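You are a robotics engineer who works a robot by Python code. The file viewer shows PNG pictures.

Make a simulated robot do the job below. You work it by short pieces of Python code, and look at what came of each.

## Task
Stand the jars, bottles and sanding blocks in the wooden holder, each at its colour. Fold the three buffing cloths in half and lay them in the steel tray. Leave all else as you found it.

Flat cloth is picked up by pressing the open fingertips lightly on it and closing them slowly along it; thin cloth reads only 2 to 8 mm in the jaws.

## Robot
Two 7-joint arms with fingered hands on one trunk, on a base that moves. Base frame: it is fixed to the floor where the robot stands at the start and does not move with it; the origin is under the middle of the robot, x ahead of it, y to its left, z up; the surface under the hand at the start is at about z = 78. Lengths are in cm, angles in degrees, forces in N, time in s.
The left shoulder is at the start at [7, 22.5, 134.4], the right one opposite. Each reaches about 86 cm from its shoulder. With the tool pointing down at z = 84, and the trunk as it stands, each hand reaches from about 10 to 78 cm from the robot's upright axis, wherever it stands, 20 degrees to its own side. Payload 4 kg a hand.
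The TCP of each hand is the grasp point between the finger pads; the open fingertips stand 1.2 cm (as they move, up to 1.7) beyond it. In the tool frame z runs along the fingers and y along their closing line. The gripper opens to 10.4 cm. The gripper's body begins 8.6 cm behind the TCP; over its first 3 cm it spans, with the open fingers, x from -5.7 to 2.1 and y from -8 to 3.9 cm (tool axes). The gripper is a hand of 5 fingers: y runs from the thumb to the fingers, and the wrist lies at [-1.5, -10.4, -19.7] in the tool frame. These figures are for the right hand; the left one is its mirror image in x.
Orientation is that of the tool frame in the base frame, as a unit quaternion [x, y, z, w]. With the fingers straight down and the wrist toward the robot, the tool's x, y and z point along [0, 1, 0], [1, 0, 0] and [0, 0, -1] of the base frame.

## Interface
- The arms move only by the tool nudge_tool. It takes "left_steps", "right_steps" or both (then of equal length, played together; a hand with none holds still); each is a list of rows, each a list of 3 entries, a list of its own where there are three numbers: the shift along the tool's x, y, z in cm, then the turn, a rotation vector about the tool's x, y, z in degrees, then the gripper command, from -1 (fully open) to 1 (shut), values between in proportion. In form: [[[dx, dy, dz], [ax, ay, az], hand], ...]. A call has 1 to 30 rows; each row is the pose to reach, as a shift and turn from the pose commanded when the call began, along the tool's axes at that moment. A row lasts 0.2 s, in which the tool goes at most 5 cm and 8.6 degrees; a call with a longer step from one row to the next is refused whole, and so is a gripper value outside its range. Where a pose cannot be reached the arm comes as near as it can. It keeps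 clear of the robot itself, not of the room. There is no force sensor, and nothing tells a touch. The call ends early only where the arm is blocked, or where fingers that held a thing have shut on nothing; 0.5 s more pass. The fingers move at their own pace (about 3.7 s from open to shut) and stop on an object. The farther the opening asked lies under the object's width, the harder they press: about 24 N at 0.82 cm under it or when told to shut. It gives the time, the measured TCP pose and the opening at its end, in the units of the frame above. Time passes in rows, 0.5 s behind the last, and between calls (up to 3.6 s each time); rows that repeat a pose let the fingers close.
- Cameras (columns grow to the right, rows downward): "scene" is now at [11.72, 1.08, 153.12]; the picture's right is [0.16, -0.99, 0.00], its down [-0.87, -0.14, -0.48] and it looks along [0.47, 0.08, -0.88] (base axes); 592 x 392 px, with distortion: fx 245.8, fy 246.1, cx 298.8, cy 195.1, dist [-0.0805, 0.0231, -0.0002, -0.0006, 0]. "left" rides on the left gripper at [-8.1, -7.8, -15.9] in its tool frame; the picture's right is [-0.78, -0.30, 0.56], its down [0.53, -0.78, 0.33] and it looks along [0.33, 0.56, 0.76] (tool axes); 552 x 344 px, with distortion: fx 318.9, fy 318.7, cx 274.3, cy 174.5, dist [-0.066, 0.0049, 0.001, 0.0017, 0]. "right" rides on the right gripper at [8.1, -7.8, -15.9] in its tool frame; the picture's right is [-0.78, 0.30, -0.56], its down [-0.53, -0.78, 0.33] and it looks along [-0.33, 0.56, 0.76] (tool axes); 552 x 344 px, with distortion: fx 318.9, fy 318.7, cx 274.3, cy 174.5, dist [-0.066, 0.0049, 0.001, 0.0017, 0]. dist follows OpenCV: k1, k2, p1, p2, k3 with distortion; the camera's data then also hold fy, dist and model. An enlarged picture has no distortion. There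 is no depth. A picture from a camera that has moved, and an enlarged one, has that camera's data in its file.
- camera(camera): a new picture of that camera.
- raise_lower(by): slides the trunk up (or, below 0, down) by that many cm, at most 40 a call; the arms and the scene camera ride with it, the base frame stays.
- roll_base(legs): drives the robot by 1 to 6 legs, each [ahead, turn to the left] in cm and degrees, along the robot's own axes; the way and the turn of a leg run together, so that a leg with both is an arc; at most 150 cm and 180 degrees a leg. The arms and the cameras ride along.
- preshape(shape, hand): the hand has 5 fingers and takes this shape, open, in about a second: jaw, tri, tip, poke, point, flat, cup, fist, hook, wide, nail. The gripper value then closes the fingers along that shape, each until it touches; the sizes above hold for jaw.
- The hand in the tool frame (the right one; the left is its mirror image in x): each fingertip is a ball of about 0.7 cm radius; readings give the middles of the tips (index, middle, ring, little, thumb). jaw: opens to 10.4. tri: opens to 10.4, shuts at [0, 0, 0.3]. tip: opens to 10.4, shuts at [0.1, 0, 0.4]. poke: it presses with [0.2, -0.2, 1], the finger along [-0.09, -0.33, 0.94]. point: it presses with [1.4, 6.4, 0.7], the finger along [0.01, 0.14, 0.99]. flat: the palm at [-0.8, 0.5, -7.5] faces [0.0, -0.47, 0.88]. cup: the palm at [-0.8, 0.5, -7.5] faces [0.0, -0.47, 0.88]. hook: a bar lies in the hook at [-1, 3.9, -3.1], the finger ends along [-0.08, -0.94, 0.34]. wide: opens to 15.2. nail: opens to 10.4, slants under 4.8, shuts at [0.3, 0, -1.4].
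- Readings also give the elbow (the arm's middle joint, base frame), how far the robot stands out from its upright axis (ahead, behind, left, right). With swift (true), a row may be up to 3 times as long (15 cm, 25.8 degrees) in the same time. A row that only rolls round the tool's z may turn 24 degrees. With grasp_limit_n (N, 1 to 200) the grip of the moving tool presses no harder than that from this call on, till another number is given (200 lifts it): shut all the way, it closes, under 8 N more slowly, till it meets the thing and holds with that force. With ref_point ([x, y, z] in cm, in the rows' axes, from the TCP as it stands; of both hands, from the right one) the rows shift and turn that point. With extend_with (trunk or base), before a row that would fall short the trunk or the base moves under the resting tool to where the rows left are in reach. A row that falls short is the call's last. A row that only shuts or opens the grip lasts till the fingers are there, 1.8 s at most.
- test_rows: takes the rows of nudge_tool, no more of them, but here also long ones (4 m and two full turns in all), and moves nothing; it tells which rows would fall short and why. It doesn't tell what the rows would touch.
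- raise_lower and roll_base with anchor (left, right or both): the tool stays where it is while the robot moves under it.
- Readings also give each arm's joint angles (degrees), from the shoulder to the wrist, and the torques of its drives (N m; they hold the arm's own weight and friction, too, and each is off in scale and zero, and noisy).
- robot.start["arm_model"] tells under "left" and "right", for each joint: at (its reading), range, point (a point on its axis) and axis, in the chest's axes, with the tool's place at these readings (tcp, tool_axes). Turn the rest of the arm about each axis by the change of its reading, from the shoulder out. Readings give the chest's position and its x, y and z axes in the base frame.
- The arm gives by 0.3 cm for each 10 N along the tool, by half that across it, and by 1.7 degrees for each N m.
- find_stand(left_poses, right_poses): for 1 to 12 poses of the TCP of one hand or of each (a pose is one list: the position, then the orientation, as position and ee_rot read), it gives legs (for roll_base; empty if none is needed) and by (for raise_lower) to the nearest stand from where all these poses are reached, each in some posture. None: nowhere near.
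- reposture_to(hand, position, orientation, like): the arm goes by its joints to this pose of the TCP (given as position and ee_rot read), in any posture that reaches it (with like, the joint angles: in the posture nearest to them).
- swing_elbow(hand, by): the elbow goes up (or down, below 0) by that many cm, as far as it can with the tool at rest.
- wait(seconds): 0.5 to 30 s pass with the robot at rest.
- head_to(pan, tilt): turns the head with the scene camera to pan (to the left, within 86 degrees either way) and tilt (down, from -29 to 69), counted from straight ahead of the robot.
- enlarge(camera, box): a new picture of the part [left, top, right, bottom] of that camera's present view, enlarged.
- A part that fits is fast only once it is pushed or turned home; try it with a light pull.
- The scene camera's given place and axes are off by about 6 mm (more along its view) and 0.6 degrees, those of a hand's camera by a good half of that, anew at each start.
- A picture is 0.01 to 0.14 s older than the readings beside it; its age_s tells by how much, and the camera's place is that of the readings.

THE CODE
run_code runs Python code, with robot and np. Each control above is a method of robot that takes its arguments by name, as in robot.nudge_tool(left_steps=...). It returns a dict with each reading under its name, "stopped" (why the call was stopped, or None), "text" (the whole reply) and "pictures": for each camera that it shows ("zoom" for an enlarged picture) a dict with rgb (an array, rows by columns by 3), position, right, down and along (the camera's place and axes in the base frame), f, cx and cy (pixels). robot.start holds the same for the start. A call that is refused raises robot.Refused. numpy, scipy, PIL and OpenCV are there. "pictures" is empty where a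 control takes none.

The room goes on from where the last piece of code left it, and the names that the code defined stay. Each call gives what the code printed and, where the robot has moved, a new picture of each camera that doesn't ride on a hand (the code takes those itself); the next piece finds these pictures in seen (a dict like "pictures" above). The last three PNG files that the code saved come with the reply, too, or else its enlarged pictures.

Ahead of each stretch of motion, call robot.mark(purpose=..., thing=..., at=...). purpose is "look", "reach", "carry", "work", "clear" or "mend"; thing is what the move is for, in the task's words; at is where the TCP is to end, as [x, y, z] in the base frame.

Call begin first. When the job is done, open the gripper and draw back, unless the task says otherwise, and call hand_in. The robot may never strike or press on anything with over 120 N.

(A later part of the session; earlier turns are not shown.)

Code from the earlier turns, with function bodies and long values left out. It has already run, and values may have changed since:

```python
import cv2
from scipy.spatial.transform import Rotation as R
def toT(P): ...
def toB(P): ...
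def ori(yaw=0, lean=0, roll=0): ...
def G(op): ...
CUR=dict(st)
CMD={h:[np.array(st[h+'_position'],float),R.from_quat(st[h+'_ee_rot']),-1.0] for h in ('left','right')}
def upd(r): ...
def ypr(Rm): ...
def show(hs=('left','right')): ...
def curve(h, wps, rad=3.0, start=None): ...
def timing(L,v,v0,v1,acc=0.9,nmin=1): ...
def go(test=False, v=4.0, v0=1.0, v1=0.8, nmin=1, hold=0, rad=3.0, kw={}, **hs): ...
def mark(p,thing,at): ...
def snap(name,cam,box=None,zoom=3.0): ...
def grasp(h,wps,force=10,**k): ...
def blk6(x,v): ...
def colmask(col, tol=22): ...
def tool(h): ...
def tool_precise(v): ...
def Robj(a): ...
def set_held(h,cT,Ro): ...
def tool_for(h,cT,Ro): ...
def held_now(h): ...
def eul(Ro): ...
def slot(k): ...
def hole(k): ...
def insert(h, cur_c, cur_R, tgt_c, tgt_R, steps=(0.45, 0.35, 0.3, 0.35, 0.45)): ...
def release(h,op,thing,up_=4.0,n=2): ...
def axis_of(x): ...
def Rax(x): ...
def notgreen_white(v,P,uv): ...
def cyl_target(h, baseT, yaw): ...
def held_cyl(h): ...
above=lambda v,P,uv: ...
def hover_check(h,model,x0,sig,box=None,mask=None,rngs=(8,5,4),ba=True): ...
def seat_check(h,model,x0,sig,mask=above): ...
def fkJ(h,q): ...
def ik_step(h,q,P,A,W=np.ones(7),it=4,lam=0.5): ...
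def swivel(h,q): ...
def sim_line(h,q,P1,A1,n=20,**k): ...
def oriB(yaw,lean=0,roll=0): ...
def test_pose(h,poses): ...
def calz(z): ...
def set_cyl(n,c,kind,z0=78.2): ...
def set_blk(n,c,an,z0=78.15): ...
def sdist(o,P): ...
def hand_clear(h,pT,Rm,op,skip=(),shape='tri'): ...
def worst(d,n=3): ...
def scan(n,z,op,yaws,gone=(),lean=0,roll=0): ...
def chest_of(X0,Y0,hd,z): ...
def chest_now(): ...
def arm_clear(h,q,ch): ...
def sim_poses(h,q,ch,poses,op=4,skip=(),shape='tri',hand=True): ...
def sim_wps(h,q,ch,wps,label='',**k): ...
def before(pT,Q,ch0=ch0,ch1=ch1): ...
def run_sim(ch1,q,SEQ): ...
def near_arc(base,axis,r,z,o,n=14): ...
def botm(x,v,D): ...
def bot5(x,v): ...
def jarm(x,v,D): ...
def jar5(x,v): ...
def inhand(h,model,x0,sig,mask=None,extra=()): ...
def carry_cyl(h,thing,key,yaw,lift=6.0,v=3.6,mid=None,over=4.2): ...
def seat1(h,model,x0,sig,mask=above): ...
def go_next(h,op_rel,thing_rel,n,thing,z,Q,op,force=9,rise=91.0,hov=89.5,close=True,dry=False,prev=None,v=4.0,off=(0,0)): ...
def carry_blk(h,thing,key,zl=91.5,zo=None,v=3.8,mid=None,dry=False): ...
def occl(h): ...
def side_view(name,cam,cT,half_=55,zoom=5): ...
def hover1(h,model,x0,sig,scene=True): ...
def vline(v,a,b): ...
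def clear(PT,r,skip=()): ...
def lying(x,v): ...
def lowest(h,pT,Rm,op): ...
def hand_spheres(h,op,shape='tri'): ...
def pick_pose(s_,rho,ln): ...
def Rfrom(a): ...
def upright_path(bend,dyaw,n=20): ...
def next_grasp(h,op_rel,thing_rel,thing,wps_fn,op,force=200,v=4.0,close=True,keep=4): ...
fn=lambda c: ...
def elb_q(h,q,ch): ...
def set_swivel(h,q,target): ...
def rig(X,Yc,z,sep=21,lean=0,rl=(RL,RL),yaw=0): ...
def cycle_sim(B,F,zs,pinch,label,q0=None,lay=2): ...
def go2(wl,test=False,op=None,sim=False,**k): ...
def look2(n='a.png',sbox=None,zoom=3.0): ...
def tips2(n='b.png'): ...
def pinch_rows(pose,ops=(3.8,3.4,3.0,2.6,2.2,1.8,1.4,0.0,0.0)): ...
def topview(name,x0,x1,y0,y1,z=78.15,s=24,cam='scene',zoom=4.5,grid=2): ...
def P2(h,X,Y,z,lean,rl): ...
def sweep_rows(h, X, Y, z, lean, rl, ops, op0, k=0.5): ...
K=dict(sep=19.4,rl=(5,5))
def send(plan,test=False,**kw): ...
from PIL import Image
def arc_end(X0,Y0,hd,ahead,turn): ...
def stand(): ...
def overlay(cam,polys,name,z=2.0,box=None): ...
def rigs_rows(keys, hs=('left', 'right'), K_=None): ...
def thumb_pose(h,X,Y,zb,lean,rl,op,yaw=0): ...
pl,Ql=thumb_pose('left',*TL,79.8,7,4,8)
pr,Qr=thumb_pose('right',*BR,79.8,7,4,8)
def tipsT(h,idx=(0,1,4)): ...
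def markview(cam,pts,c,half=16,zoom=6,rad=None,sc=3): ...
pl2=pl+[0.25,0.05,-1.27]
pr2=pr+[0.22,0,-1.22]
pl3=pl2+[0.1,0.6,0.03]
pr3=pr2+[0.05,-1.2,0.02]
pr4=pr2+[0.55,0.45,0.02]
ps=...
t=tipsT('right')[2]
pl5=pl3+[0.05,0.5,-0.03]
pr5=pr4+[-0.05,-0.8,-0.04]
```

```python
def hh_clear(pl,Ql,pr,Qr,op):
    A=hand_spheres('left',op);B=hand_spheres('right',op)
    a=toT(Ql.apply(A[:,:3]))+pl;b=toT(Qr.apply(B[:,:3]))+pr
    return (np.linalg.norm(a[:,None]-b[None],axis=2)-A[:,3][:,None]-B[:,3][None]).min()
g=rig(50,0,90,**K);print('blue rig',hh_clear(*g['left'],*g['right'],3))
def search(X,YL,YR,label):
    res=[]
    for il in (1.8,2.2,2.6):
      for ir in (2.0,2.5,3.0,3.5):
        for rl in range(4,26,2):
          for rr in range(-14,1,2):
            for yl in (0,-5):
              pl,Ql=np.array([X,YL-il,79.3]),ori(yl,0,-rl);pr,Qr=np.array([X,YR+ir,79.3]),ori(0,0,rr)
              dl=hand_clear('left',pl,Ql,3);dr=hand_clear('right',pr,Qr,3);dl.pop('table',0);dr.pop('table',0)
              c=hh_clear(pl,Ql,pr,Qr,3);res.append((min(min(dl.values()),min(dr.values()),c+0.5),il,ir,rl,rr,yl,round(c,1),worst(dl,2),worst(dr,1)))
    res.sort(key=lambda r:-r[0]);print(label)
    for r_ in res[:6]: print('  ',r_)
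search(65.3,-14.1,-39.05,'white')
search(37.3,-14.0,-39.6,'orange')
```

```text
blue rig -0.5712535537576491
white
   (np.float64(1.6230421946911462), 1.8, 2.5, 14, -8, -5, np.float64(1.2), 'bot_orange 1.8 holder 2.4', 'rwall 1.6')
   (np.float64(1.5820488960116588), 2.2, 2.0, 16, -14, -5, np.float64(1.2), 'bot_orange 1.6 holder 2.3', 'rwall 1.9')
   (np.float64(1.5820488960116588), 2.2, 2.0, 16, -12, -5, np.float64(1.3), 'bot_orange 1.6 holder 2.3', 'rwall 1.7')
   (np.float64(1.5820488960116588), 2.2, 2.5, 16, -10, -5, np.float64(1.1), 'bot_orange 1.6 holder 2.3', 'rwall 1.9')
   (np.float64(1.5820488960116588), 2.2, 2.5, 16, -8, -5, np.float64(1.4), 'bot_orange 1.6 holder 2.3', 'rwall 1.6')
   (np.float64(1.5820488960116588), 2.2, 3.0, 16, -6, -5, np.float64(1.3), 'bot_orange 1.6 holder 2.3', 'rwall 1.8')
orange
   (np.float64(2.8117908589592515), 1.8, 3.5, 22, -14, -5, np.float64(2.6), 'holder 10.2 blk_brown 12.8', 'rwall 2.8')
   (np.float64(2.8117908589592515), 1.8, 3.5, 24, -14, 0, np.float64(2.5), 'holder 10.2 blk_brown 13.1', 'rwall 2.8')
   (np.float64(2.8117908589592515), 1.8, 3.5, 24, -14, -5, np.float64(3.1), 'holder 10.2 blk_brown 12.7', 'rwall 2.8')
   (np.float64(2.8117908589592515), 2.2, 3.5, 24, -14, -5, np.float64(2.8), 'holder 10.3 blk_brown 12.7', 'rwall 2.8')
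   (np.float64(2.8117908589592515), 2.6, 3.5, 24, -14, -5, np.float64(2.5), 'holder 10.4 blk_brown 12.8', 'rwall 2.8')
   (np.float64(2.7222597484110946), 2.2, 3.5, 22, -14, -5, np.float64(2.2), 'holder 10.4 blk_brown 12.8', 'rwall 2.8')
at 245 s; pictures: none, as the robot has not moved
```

```python
ch=chest_now()
upL=(np.array([77,20,87.]),ori(0,5,-7));upR=(np.array([75.5,-2.5,87.]),ori(0,5,2))
ql=sim_wps('left',np.array(CUR['left_joint angles']),ch,[(pl5+[0,0,3],Ql),upL],'L up',op=6)
qr=sim_wps('right',np.array(CUR['right_joint angles']),ch,[(pr5+[0,0,3],Qr),upR],'R up',op=6)
WL=(np.array([66.0,-16.5,79.3]),ori(-2,2.3,-14));WR=(np.array([66.0,-36.3,79.3]),ori(0,0.7,-6))
for sw in (50,35,25,15,5):
    q=set_swivel('right',qr,sw);print('swivel',sw,'elbow',elb_q('right',q,ch).round(1),q.round())
    q=sim_wps('right',q,ch,[(np.array([70,-30,87.]),WR[1]),(WR[0]+[0,0,4],WR[1]),WR],'R white',op=3)
q=sim_wps('left',ql,ch,[(np.array([72,-10,88.]),WL[1]),(WL[0]+[0,0,6],WL[1]),WL],'L white',op=3)
```

```text
L up           elbow [36. 33. 99.] sw 29 reach 55.2 err 0.0 q [ 35.  17. -24.  78.  18. -63.  24.] | arm:shelf 5.0 arm:jar_red 10.2 | tray 1.5 shelf 5.0
R up           elbow [ 41. -26. 104.] sw 51 reach 57.0 err 0.0 q [ 50.  13. -58.  75.  16. -66.  53.] | arm:bot_purple 6.9 arm:bot_orange 7.2 | tray 2.1 bot_purple 5.8
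swivel 50 elbow [ 41.2 -26.3 103.9] [ 49.  13. -58.  75.  15. -67.  53.]
R white        elbow [ 27. -46. 107.] sw 78 reach 53.4 err 0.0 q [ 31.  54. -51.  87.  33. -46.  36.] | arm:rwall -10.7 arm:bot_orange 13.4 | rwall 1.6 tray 4.7
swivel 35 elbow [ 39.1 -23.4 101. ] [ 42.   7. -44.  75.   7. -68.  43.]
R white        elbow [ 26. -44. 103.] sw 63 reach 53.4 err 0.0 q [ 20.  46. -31.  87.  30. -51.  23.] | arm:rwall -7.9 arm:bot_orange 12.9 | rwall 1.6 tray 4.7
swivel 25 elbow [ 37.7 -21.   99.5] [ 38.   3. -36.  75.   2. -69.  36.]
R white        elbow [ 25. -41. 100.] sw 51 reach 53.4 err 0.0 q [ 16.  39. -19.  87.  27. -56.  14.] | arm:rwall -5.0 arm:bot_orange 12.6 | rwall 1.6 tray 4.7
swivel 15 elbow [ 36.5 -18.5  98.5] [ 35.  -2. -28.  75.  -3. -69.  30.]
R white        elbow [ 24. -37.  97.] sw 39 reach 53.4 err 0.0 q [ 14.  31.  -9.  87.  24. -59.   5.] | arm:rwall -1.5 arm:table 12.4 | rwall 1.6 tray 4.7
swivel 5 elbow [ 35.3 -15.6  98. ] [ 33.  -7. -20.  75.  -9. -68.  23.]
R white        elbow [ 25. -33.  95.] sw 26 reach 53.4 err 0.0 q [ 13.  23.   1.  87.  19. -62.  -4.] | arm:rwall 2.1 arm:table 10.6 | rwall 1.6 tray 4.7
L white        elbow [34. 12. 99.] sw 10 reach 58.4 err 0.0 q [ 32. -19. -44.  56. -13. -56.  57.] | arm:shelf 5.0 arm:bot_orange 7.3 | bot_orange 2.0 holder 2.7
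at 245 s; pictures: none, as the robot has not moved
```

```python
mark('clear','blue buffing cloth',upL[0])
plan={}
for h,w in (('left',[(pl5+[0,0,2.5],Ql,1.5),upL]),('right',[(pr5+[0,0,2.5],Qr,1.5),upR])):
    at,L=curve(h,w);u=np.array([0.08,0.22,0.42,0.64,0.84,1.0]);plan[h]=([at(x) for x in u],[G(8)]+[G(3.0)]*5)
r=send(plan);show()
topview('tv.png',66,88,-6,26,z=78.6,s=36,zoom=6,grid=1)
topview('tw.png',48,82,-44,-8,z=78.15,s=28,zoom=5,grid=2)
look2('l2.png')
```

```text
left T [76.9  19.94 87.09] yaw/lean/roll [-0.23  5.02 -6.88] err [-0.1  -0.06  0.09] open 2.92 elbowT [35.96 33.28 99.1 ] q [34.4, 16.8, -23.7, 79.0, 18.3, -63.7, 23.4]
right T [75.37 -2.54 87.06] yaw/lean/roll [-0.25  5.34  2.38] err [-0.13 -0.04  0.06] open 2.81 elbowT [ 41.27 -26.75 104.  ] q [49.5, 13.8, -58.8, 75.5, 15.6, -66.5, 54.2]
t 246.7 chest [  9.19   2.24 124.33] stopped None
at 247 s; pictures: scene, tv.png, tw.png, l2.png
```

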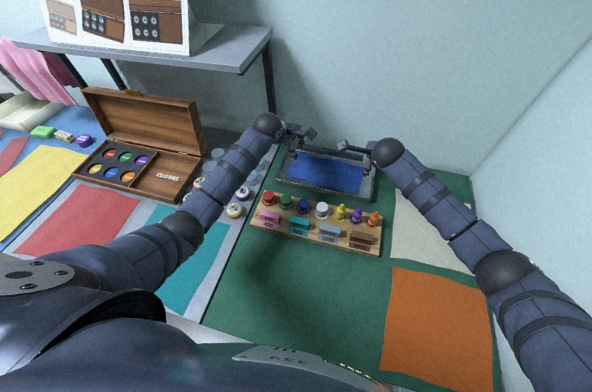

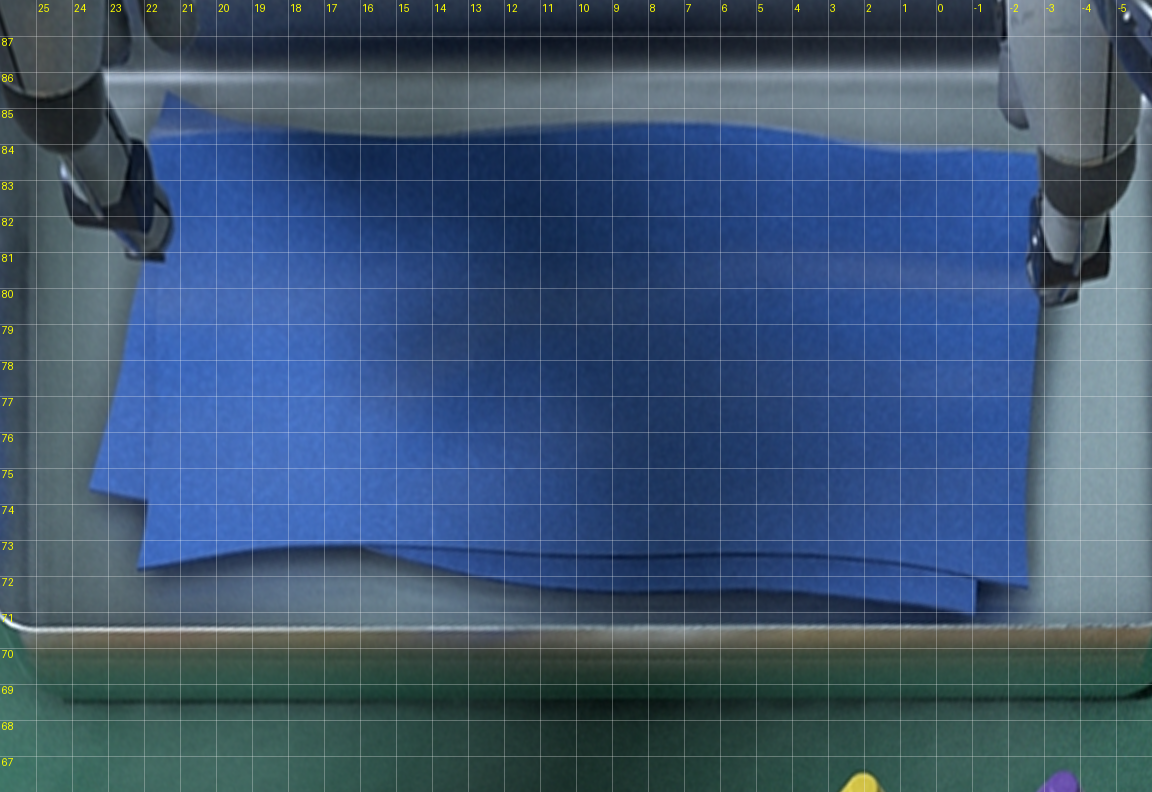

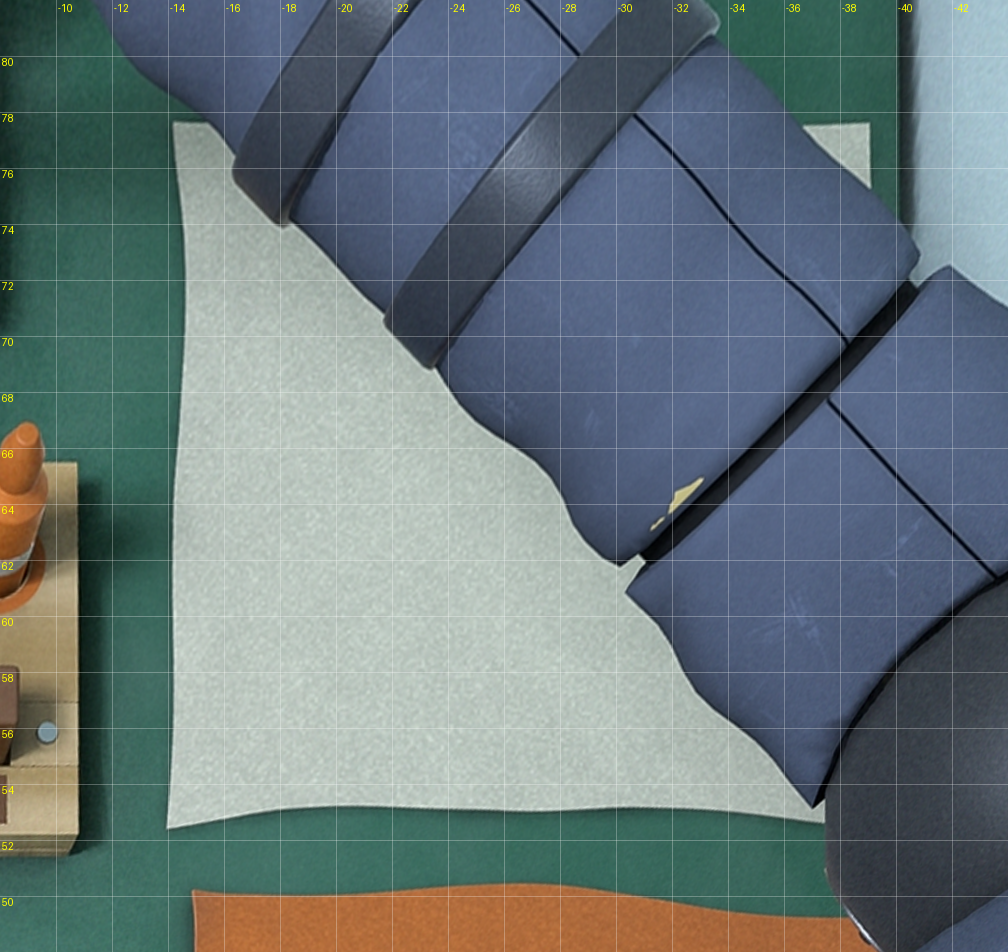

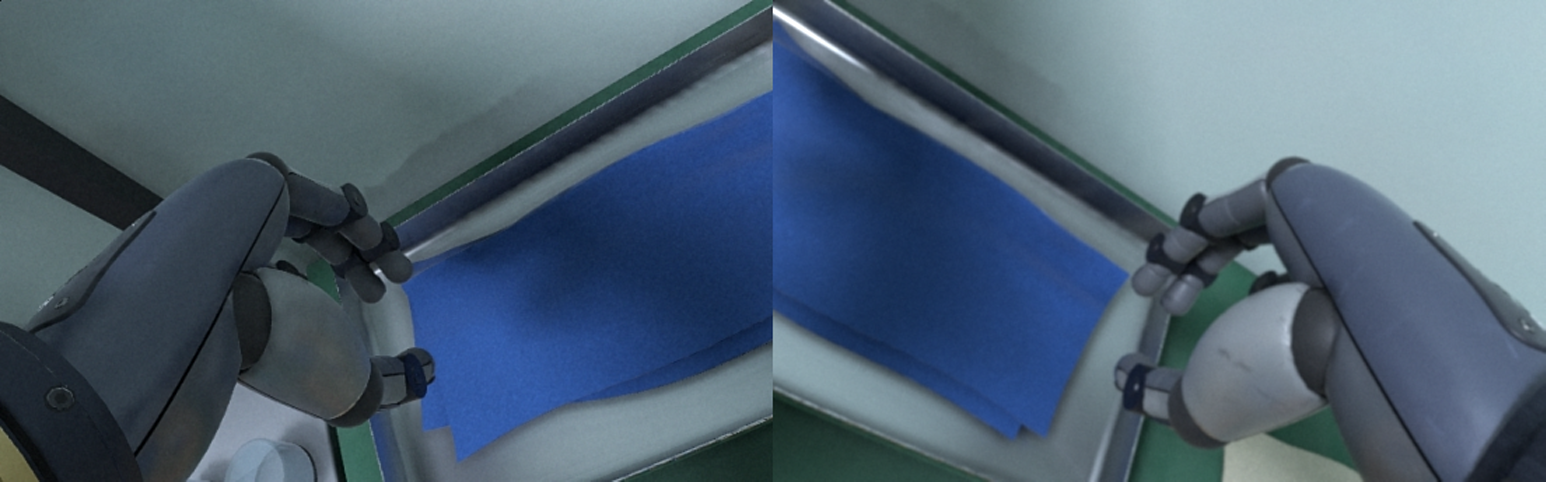

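```python
ch=chest_now();q0=np.array(CUR['right_joint angles'])
HR=(np.array([66.5,-32.5,86.]),ori(0,0.7,-6))
def ik_to(h,q,ch,pose,n=25):
    P,A,_,_=fkJ(h,q);s=[ch[1].apply(P)+ch[0],ch[1]*R.from_matrix(A)];at,L=curve(h,[pose],start=s)
    for u in np.linspace(0,1,n):
        p,Q=at(u);q=ik_step(h,q,ch[1].inv().apply(p-ch[0]),(ch[1].inv()*Q).as_matrix(),it=5)
    return q
def joint_path(h,q0,q1,ch,op=3,other=None):
    for t in np.linspace(0,1,7):
        q=q0+(q1-q0)*t;P,A,_,_=fkJ(h,q);p=toT(ch[1].apply(P)+ch[0]);Q=ch[1]*R.from_matrix(A)
        d,e,_=arm_clear(h,q,ch);print('  ',p.round(1),ypr(Q).round(),'elbow',e.round(),worst(d,1),'|',worst(hand_clear(h,p,Q,op),2), '' if other is None else 'hh %.1f'%hh_clear(*other,p,Q,op))
for sw in (14,8):
    q1=set_swivel('right',ik_to('right',q0,ch,HR),sw);print(sw,q1.round(1))
    joint_path('right',q0,q1,ch,other=upL)
    q=sim_wps('right',q1,ch,[(WR[0]+[0,0,3],WR[1]),WR],'R white',op=3)
```

```text
14 [ 16.8  15.1   5.5  96.8  12.  -76.7  -6.7]
   [75.4 -2.6 87. ] [-0.  5.  2.] elbow [ 41. -27. 104.] rwall 9.6 | tray 5.4 bot_purple 8.9 hh 2.4
   [74.9 -4.7 87.8] [2. 4. 3.] elbow [ 39. -27. 102.] rwall 9.3 | tray 5.7 bot_purple 9.2 hh 5.1
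   [74.4 -8.1 88.2] [3. 4. 3.] elbow [ 37. -27. 100.] rwall 8.9 | tray 6.2 bot_orange 8.9 hh 8.8
   [ 73.7 -12.9  88.2] [3. 3. 3.] elbow [ 35. -28.  98.] rwall 8.5 | tray 8.1 bot_orange 9.7 hh 13.4
   [ 72.3 -18.7  87.8] [2. 3. 1.] elbow [ 32. -28.  97.] rwall 8.1 | holder 11.8 tray 12.3 hh 18.7
   [ 70.  -25.3  87. ] [ 1.  2. -2.] elbow [ 30. -29.  96.] rwall 7.6 | rwall 11.4 bot_orange 15.6 hh 24.7
   [ 66.5 -32.5  86. ] [-0.  1. -6.] elbow [ 27. -29.  94.] rwall 5.9 | rwall 5.4 bot_orange 18.0 hh 31.1
R white        elbow [ 25. -30.  94.] sw 17 reach 49.3 err 0.0 q [ 13.  17.   8.  87.  16. -64. -12.] | arm:rwall 2.1 arm:table 9.4 | rwall 1.6 bot_orange 17.2
8 [ 17.4  10.8   9.5  96.8   9.2 -77.5 -11.4]
   [75.4 -2.6 87. ] [-0.  5.  2.] elbow [ 41. -27. 104.] rwall 9.6 | tray 5.4 bot_purple 8.9 hh 2.4
   [75.1 -4.2 88.4] [2. 5. 3.] elbow [ 39. -27. 102.] rwall 9.7 | tray 6.2 bot_purple 9.5 hh 4.8
   [74.9 -7.5 89.2] [3. 5. 3.] elbow [ 37. -27. 100.] rwall 9.7 | tray 6.9 bot_orange 9.5 hh 8.4
   [ 74.3 -12.3  89.3] [4. 5. 3.] elbow [ 35. -27.  98.] rwall 9.7 | tray 8.7 bot_orange 10.2 hh 13.0
   [ 72.9 -18.2  88.8] [3. 4. 1.] elbow [ 33. -27.  97.] rwall 9.6 | tray 12.4 holder 12.4 hh 18.4
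   [ 70.4 -25.1  87.6] [ 2.  3. -2.] elbow [ 30. -27.  95.] rwall 9.5 | rwall 11.6 bot_orange 16.0 hh 24.4
   [ 66.5 -32.5  86. ] [-0.  1. -6.] elbow [ 27. -27.  94.] rwall 5.9 | rwall 5.4 bot_orange 18.0 hh 31.1
R white        elbow [ 26. -28.  94.] sw 11 reach 49.3 err 0.0 q [ 14.  13.  12.  87.  13. -65. -16.] | arm:rwall 2.1 arm:table 9.0 | rwall 1.6 bot_orange 17.2
at 247 s; pictures: none, as the robot has not moved
```

```python
q1=set_swivel('right',ik_to('right',q0,ch,HR),12)
mark('reach','white buffing cloth',[65.1,-36.3,79.2])
r=robot.reposture_to(hand='right',position=[float(x) for x in toB(HR[0])],orientation=[float(x) for x in HR[1].as_quat()],like=[float(x) for x in q1]);upd(r)
CMD['right'][0]=toB(HR[0]);CMD['right'][1]=HR[1];show()
topview('tw.png',48,82,-44,-8,z=78.15,s=28,zoom=5,grid=2)
look2('l2.png')
```

```text
left T [76.92 19.93 87.1 ] yaw/lean/roll [-0.31  4.86 -6.86] err [-0.08 -0.07  0.1 ] open 3.02 elbowT [35.96 33.28 99.1 ] q [34.4, 16.8, -23.7, 79.0, 18.4, -63.8, 23.3]
right T [ 66.5  -32.53  85.98] yaw/lean/roll [-0.07  0.71 -5.68] err [-0.   -0.03 -0.02] open 2.97 elbowT [ 27.06 -28.83  94.3 ] q [16.8, 14.3, 6.5, 96.8, 11.8, -76.8, -7.6]
t 249.1 chest [  9.2    2.23 124.31] stopped None
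at 249 s; pictures: scene, tw.png, l2.png
```

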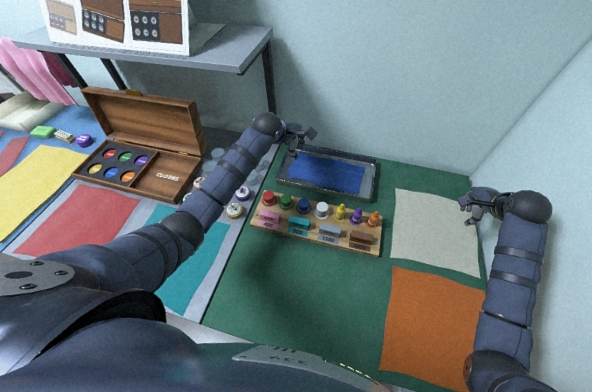

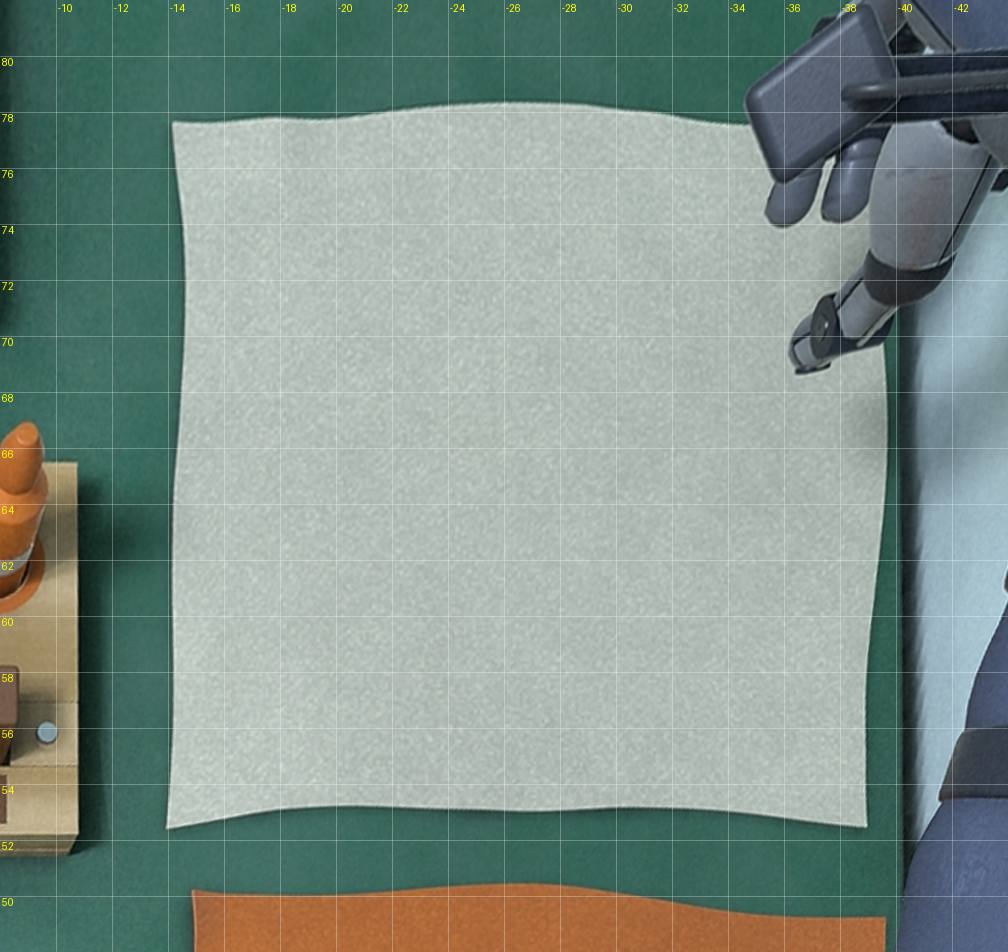

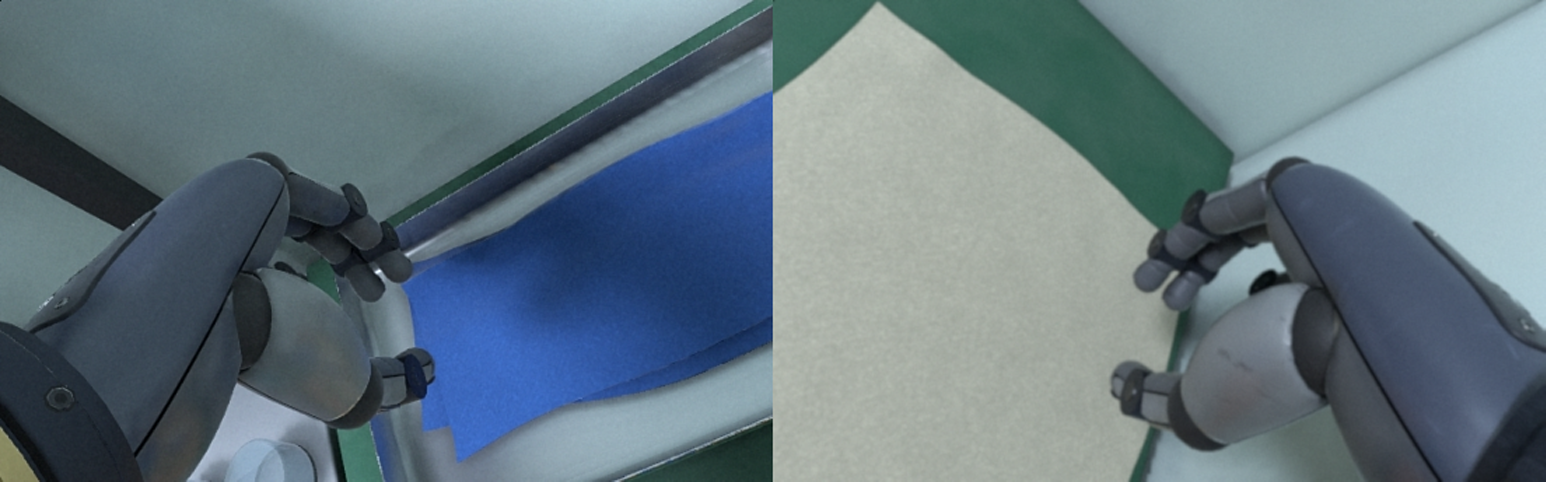

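```python
XW=65.3
QL=ori(-2,2.3,-14);QR=ori(0,0.7,-6)
PL=np.array([XW,-16.6,79.3]);PR=np.array([XW,-36.5,79.3])
wl=[(np.array([72,-9,87.5]),QL,5),(PL+[0.3,0,5],QL,2.5),(PL+[0,0,1.2],QL)]
wr=[(PR+[0,0,3.5],QR),(PR+[0,0,1.2],QR)]
def pair_plan(wl,wr,v=4.0,v0=1.0,v1=0.6,opl=None,opr=None,lead=1.0):
    al,Ll=curve('left',wl);ar,Lr=curve('right',wr);u=timing(max(Ll,Lr),v,v0,v1)
    return {'left':([al(x) for x in u],[G(opl) if opl is not None else CMD['left'][2]]*len(u)),'right':([ar(min(1,x*lead)) for x in u],[G(opr) if opr is not None else CMD['right'][2]]*len(u))}
def check_plan(plan,op=3):
    ch=chest_now()
    for h in plan:
        q,D,e,dm,em=sim_poses(h,np.array(CUR[h+'_joint angles']),ch,plan[h][0],op=op)
        print(h,'elbow',e.round(),'reach %.1f err %.1f'%(dm,em),q.round(),'|',worst({k:v for k,v in D.items() if k[:4]=='arm:'},2),'|',worst({k:v for k,v in D.items() if k[:4]!='arm:'},3))
    if len(plan)==2: print('hh',np.round([hh_clear(toT(a[0]),a[1],toT(b[0]),b[1],op) for a,b in zip(plan['left'][0],plan['right'][0])],1))
    return send(plan,test=True)
plan=pair_plan(wl,wr);r=check_plan(plan)
```

```text
left elbow [33. 13. 98.] reach 57.4 err 0.0 [ 30. -19. -44.  60. -14. -59.  56.] | arm:shelf 5.6 arm:bot_orange 8.7 | bot_orange 2.6 holder 3.4 tray 5.0
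right elbow [ 25. -30.  94.] reach 48.2 err 0.0 [ 13.  17.  10.  90.  16. -67. -12.] | arm:rwall 1.9 arm:table 9.3 | rwall 1.4 bot_orange 18.0 holder 19.8
hh [30.3 29.1 27.3 24.9 22.  19.2 16.4 13.7 10.9  8.2  5.8  3.8  2.3  1.2  0.7  0.5  0.3]
17 rows: ['every row is in reach']
at 249 s; pictures: scene
```

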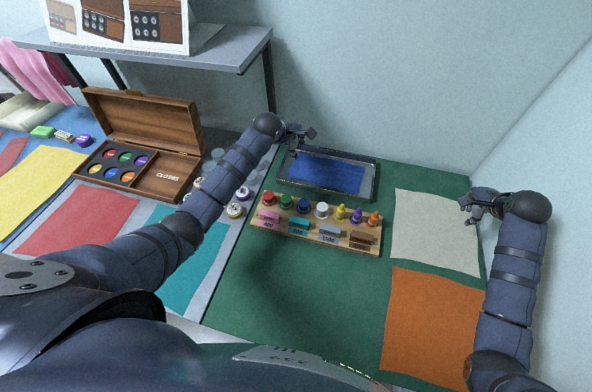

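```python
mark('reach','white buffing cloth',PL)
r=send(plan);show()
print(tipsT('left').round(2),tipsT('right').round(2))
look2('l2.png')
p=snap('s','scene',[330,130,560,290],2.6);Image.fromarray(cv2.resize(p['rgb'],None,fx=1.6,fy=1.6,interpolation=cv2.INTER_CUBIC)).save('s.png')
```

```text
left T [ 65.1  -16.66  80.54] yaw/lean/roll [ -2.16   2.53 -13.78] err [-0.2  -0.06  0.04] open 3.02 elbowT [ 42.52  17.95 105.1 ] q [53.5, -7.8, -85.6, 60.9, 15.8, -58.7, 87.5]
right T [ 65.31 -36.53  80.49] yaw/lean/roll [-0.07  0.71 -5.68] err [ 0.01 -0.03 -0.01] open 2.97 elbowT [ 24.77 -30.24  93.9 ] q [12.7, 16.7, 9.6, 89.8, 16.1, -67.1, -12.1]
t 252.8 chest [  9.2    2.22 124.22] stopped None
[[ 67.3  -17.7   80.43]
 [ 67.36 -15.98  79.95]
 [ 62.79 -16.68  80.18]] [[ 67.53 -35.72  79.97]
 [ 67.51 -37.48  80.21]
 [ 63.04 -36.45  80.13]]
at 253 s; pictures: scene, l2.png, s.png
```

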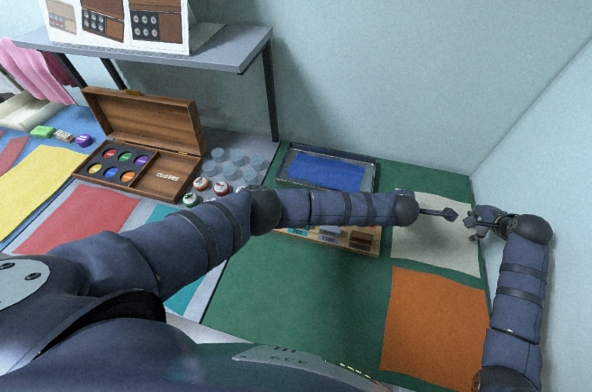

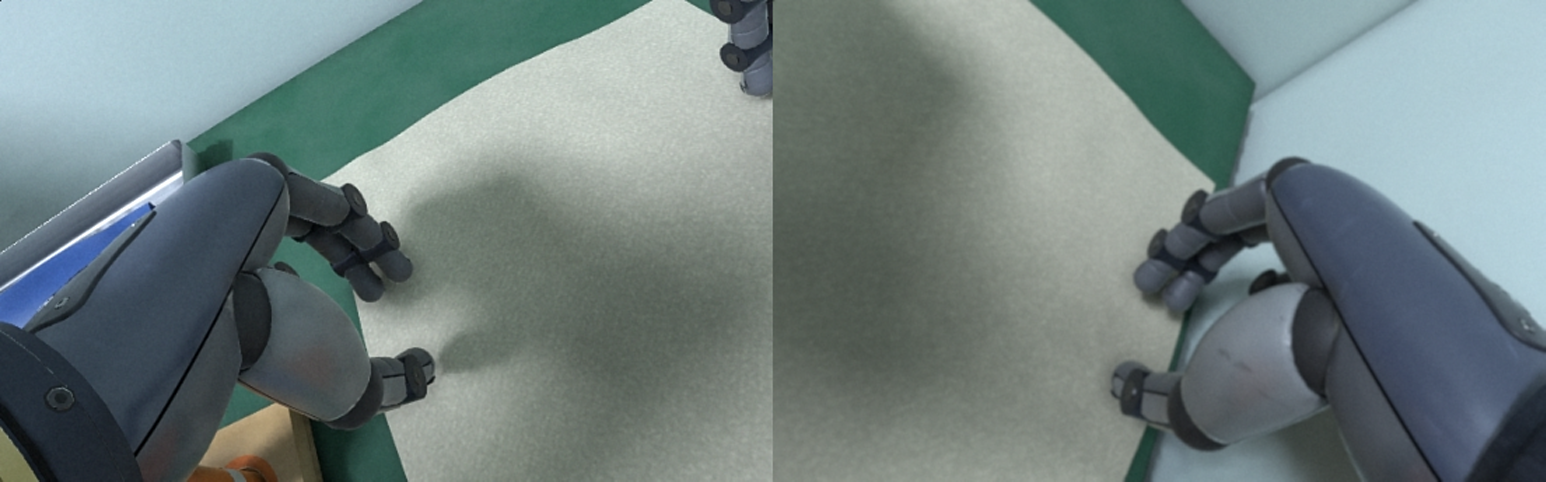

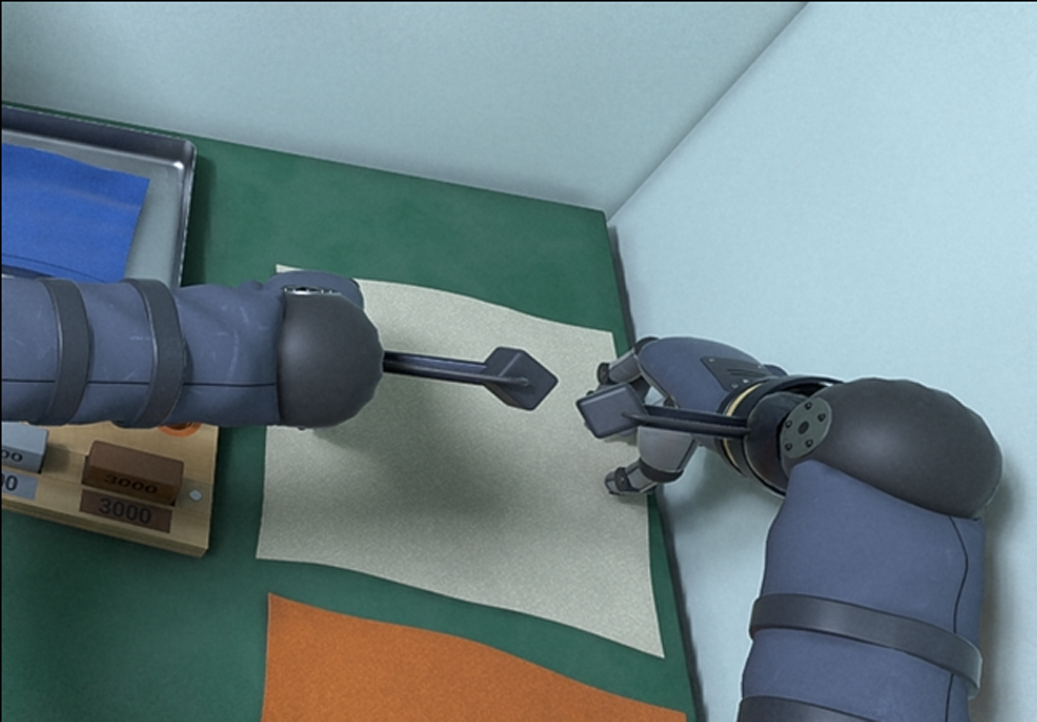

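```python
print([j['range'] for j in robot.start['arm_model']['left']['joints']] if 'joints' in robot.start['arm_model']['left'] else robot.start['arm_model']['left'].keys())
QL=ori(-1.5,3.2,-14);QR=ori(0,1.3,-6)
PL=np.array([65.45,-16.6,79.26]);PR=np.array([65.3,-36.5,79.2])
r=go(left=[(PL,QL)],right=[(PR,QR)],v=0.6,v0=0.6,v1=0.3);show()
print(tipsT('left').round(2),tipsT('right').round(2),CUR['left_fingertips'],CUR['right_fingertips'])
look2('l2.png');topview('tw.png',48,82,-44,-8,z=78.15,s=24,zoom=5,grid=2)
```

```text
dict_keys(['at', 'range', 'point', 'axis', 'slides', 'tcp', 'tool_axes'])
left T [ 65.25 -16.63  79.41] yaw/lean/roll [ -1.83   3.11 -14.16] err [-0.2  -0.03  0.15] open 3.05 elbowT [ 42.05  17.63 104.6 ] q [52.4, -8.4, -85.8, 58.7, 13.9, -56.9, 88.7]
right T [ 65.3  -36.48  79.31] yaw/lean/roll [-0.18  1.33 -6.06] err [-0.    0.02  0.11] open 3.0 elbowT [ 24.31 -29.96  93.7 ] q [12.0, 16.2, 9.4, 88.5, 15.7, -64.3, -12.4]
t 253.8 chest [  9.14   2.25 124.23] stopped None
[[ 67.46 -17.66  79.33]
 [ 67.52 -15.94  78.84]
 [ 62.95 -16.68  79.03]] [[ 67.52 -35.67  78.81]
 [ 67.51 -37.43  79.06]
 [ 63.04 -36.4   78.93]] [[-0.91, 2.22, 0.43], [0.88, 2.22, 0.49], [2.51, -0.77, -5.46], [3.61, -0.86, -6.15], [-0.02, -2.32, 0.27]] [[0.86, 2.21, 0.46], [-0.92, 2.2, 0.4], [-2.52, -0.74, -5.44], [-3.72, -0.77, -6.16], [0.11, -2.27, 0.32]]
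at 254 s; pictures: scene, l2.png, tw.png
```

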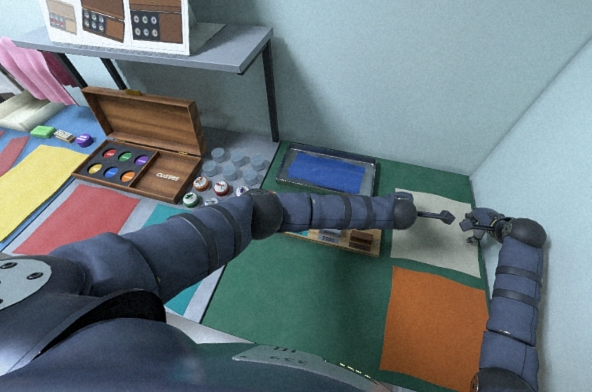

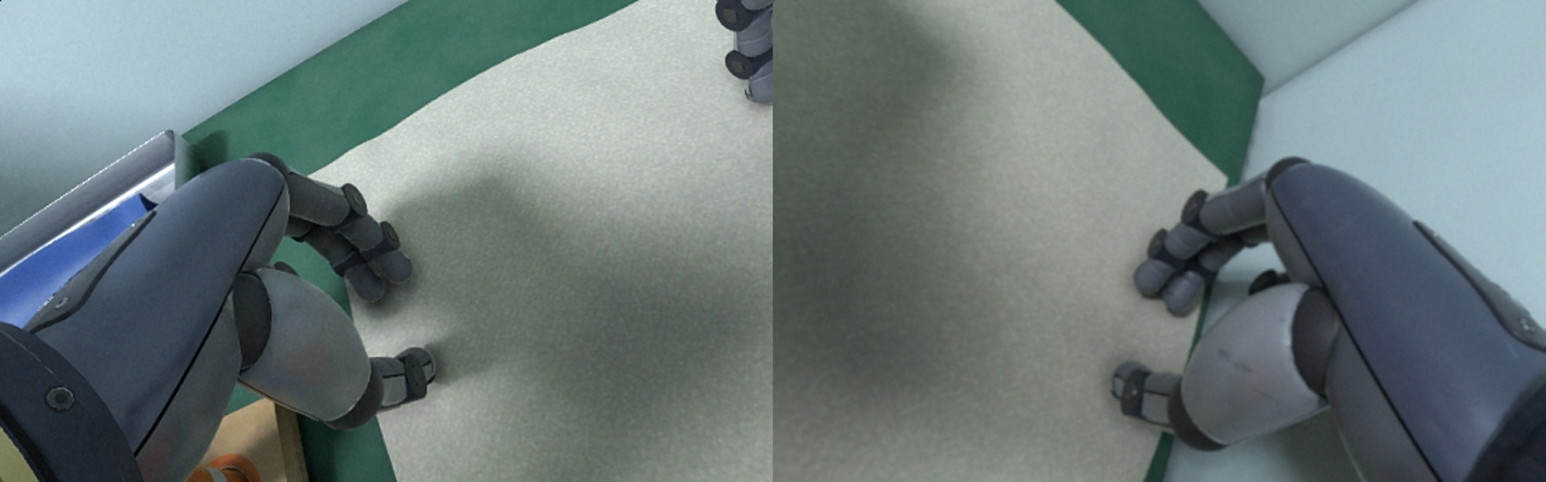

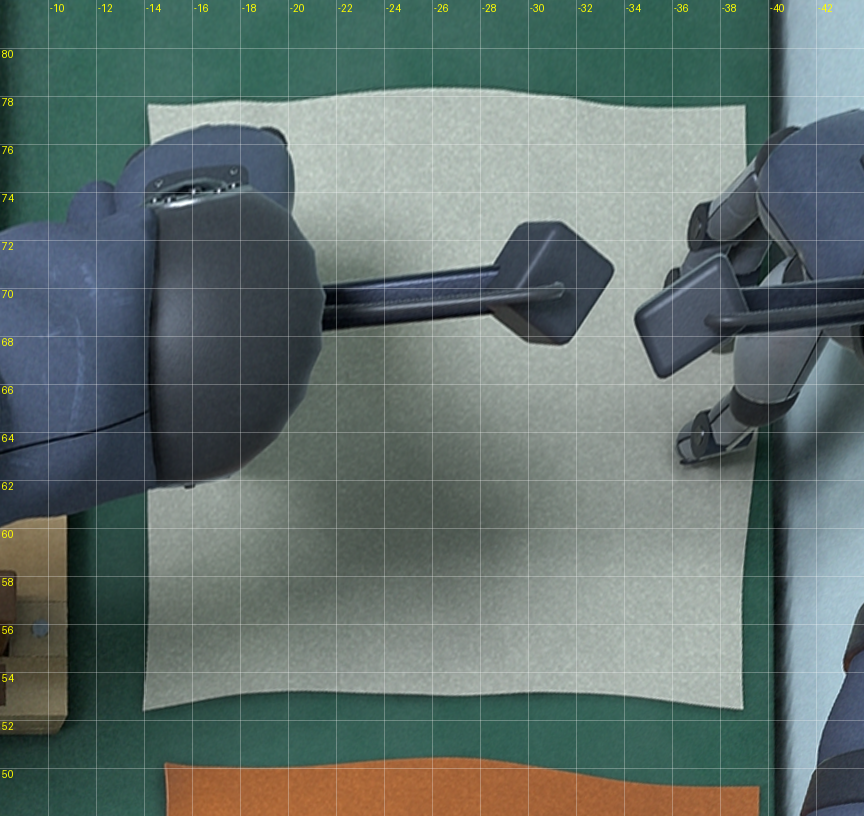

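```python
def sweep2(P,Q,ops,op0,last=None,dz=0.0):
    ps=[];gs=[];last=op0 if last is None else last
    d=toT(Q.apply([0,1,0]));d[2]=0;d/=np.linalg.norm(d);sl=toT(Q.apply([0,1,0]))[2]
    for o in ops:
        eff=o if o>0 else max(last-0.56,-0.2);last=eff
        b=0.5*(op0-eff);ps.append((toB(P-d*b+[0,0,dz]),Q));gs.append(G(max(o,0)))
    return ps,gs
mark('work','white buffing cloth',PL+[-1.5,0,0])
ops=(2.6,2.2,1.8,1.4)
r=send({'left':sweep2(PL,QL,ops,3.0,dz=-0.03),'right':sweep2(PR,QR,ops,3.0,dz=-0.02)});show()
print(tipsT('left').round(2),tipsT('right').round(2))
look2('l2.png');topview('tw.png',48,82,-44,-8,z=78.15,s=24,zoom=5,grid=2)
```

```text
left T [ 64.47 -16.63  79.38] yaw/lean/roll [ -1.84   3.29 -14.01] err [-0.18 -0.04  0.15] open 1.46 elbowT [ 41.91  17.96 104.3 ] q [51.8, -7.8, -86.0, 60.7, 12.8, -58.2, 89.5]
right T [ 64.47 -36.51  79.18] yaw/lean/roll [-0.18  1.33 -6.06] err [-0.03 -0.    0.  ] open 1.27 elbowT [ 23.49 -30.01  93.5 ] q [10.4, 16.3, 9.9, 90.1, 16.0, -64.4, -12.4]
t 255.0 chest [  9.15   2.26 124.23] stopped None
[[ 65.87 -17.71  79.34]
 [ 65.98 -15.83  78.99]
 [ 63.1  -16.74  79.06]] [[ 65.67 -35.71  78.84]
 [ 65.64 -37.41  78.98]
 [ 63.48 -36.49  78.96]]
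at 255 s; pictures: scene, l2.png, tw.png
```

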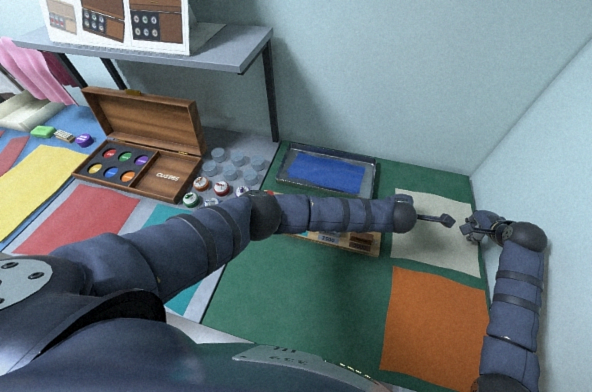

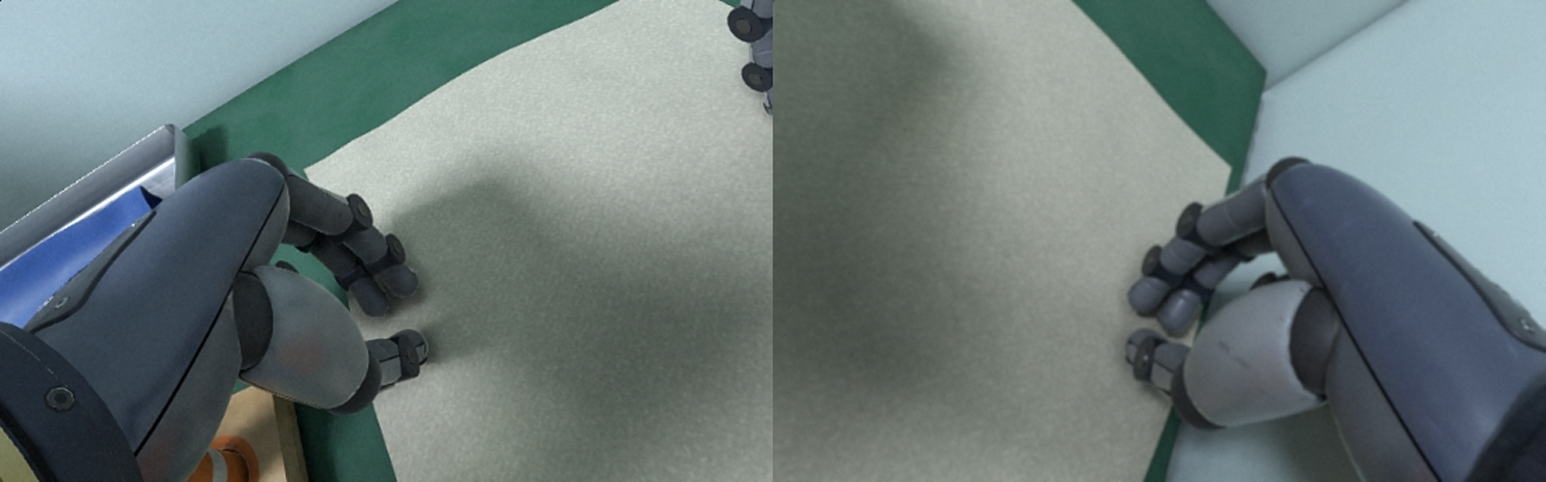

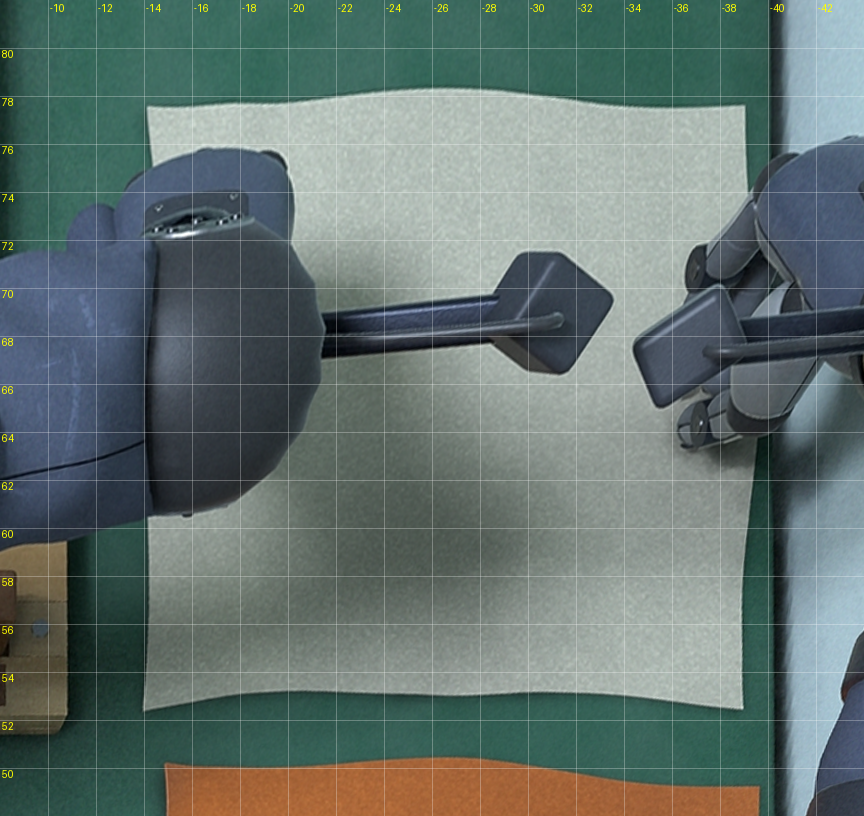

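```python
mark('mend','white buffing cloth',PL)
QL=ori(-1.5,1.3,-14);QR=ori(0,-0.5,-6)
PL=np.array([65.45,-16.6,79.1]);PR=np.array([65.3,-36.5,79.07])
plan={}
for h,P,Q in (('left',PL,QL),('right',PR,QR)):
    ps=[(toB(P+d),Q) for d in ([-0.7,0,0.7],[-0.4,0,0.8],[-0.15,0,0.8],[0,0,0.6],[0,0,0.25],[0,0,0])]
    plan[h]=(ps,[G(1.4)]+[G(3.0)]*5)
r=send(plan);show()
print(tipsT('left').round(2),tipsT('right').round(2),CUR['left_fingertips'],CUR['right_fingertips'])
```

```text
left T [ 65.34 -16.66  79.4 ] yaw/lean/roll [ -1.98   1.74 -14.14] err [-0.11 -0.06  0.3 ] open 2.81 elbowT [ 42.11  17.42 104.7 ] q [52.5, -8.7, -84.8, 57.6, 15.9, -56.4, 86.2]
right T [ 65.34 -36.51  79.27] yaw/lean/roll [-0.01 -0.38 -5.99] err [ 0.04 -0.01  0.2 ] open 3.13 elbowT [ 25.   -30.08  94.  ] q [13.2, 16.6, 8.9, 87.4, 15.5, -66.1, -12.2]
t 256.4 chest [  9.13   2.26 124.24] stopped None
[[ 67.63 -17.58  79.26]
 [ 67.54 -15.94  78.78]
 [ 63.02 -16.7   79.07]] [[ 67.51 -35.65  78.86]
 [ 67.47 -37.46  78.97]
 [ 63.12 -36.52  78.97]] [[-0.78, 2.31, 0.41], [0.92, 2.16, 0.47], [2.54, -0.7, -5.56], [3.67, -0.73, -6.19], [-0.04, -2.33, 0.28]] [[0.9, 2.17, 0.3], [-0.91, 2.13, 0.38], [-2.49, -0.81, -5.51], [-3.58, -0.83, -6.26], [0.02, -2.22, 0.31]]
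at 256 s; pictures: scene
```

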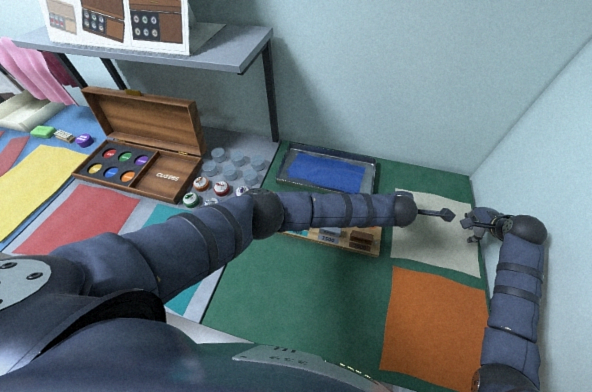

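```python
mark('work','white buffing cloth',PL+[-1.5,0,0])
ops=(2.6,2.2,1.8)
r=send({'left':sweep2(PL,QL,ops,3.0,dz=0.0),'right':sweep2(PR,QR,ops,3.0,dz=-0.06)});show()
print(tipsT('left').round(2),tipsT('right').round(2),CUR['left_fingertips'],CUR['right_fingertips'])
look2('l2.png');topview('tw.png',48,82,-44,-8,z=78.15,s=24,zoom=5,grid=2)
```

```text
left T [ 64.72 -16.67  79.33] yaw/lean/roll [ -1.98   1.74 -14.14] err [-0.13 -0.08  0.23] open 1.94 elbowT [ 41.97  17.75 104.4 ] q [52.0, -8.2, -84.9, 59.3, 15.0, -57.4, 87.0]
right T [ 64.72 -36.46  79.09] yaw/lean/roll [-0.01 -0.54 -5.97] err [0.02 0.04 0.08] open 1.43 elbowT [ 24.38 -30.17  93.8 ] q [12.0, 16.6, 9.2, 88.6, 15.7, -66.2, -12.1]
t 257.5 chest [  9.18   2.27 124.23] stopped None
[[ 66.06 -17.51  79.18]
 [ 66.49 -15.83  78.89]
 [ 63.64 -16.7   79.27]] [[ 65.75 -35.68  78.86]
 [ 65.43 -37.27  79.18]
 [ 65.05 -36.23  79.5 ]] [[-0.73, 1.36, 0.38], [0.98, 1.73, 0.26], [2.48, -0.71, -5.76], [3.61, -0.82, -6.4], [-0.05, -1.08, 0.04]] [[0.8, 1.03, 0.14], [-0.81, 0.71, -0.01], [-2.35, -0.73, -6.12], [-3.45, -0.79, -6.62], [0.19, 0.32, -0.44]]
at 258 s; pictures: scene, l2.png, tw.png
```

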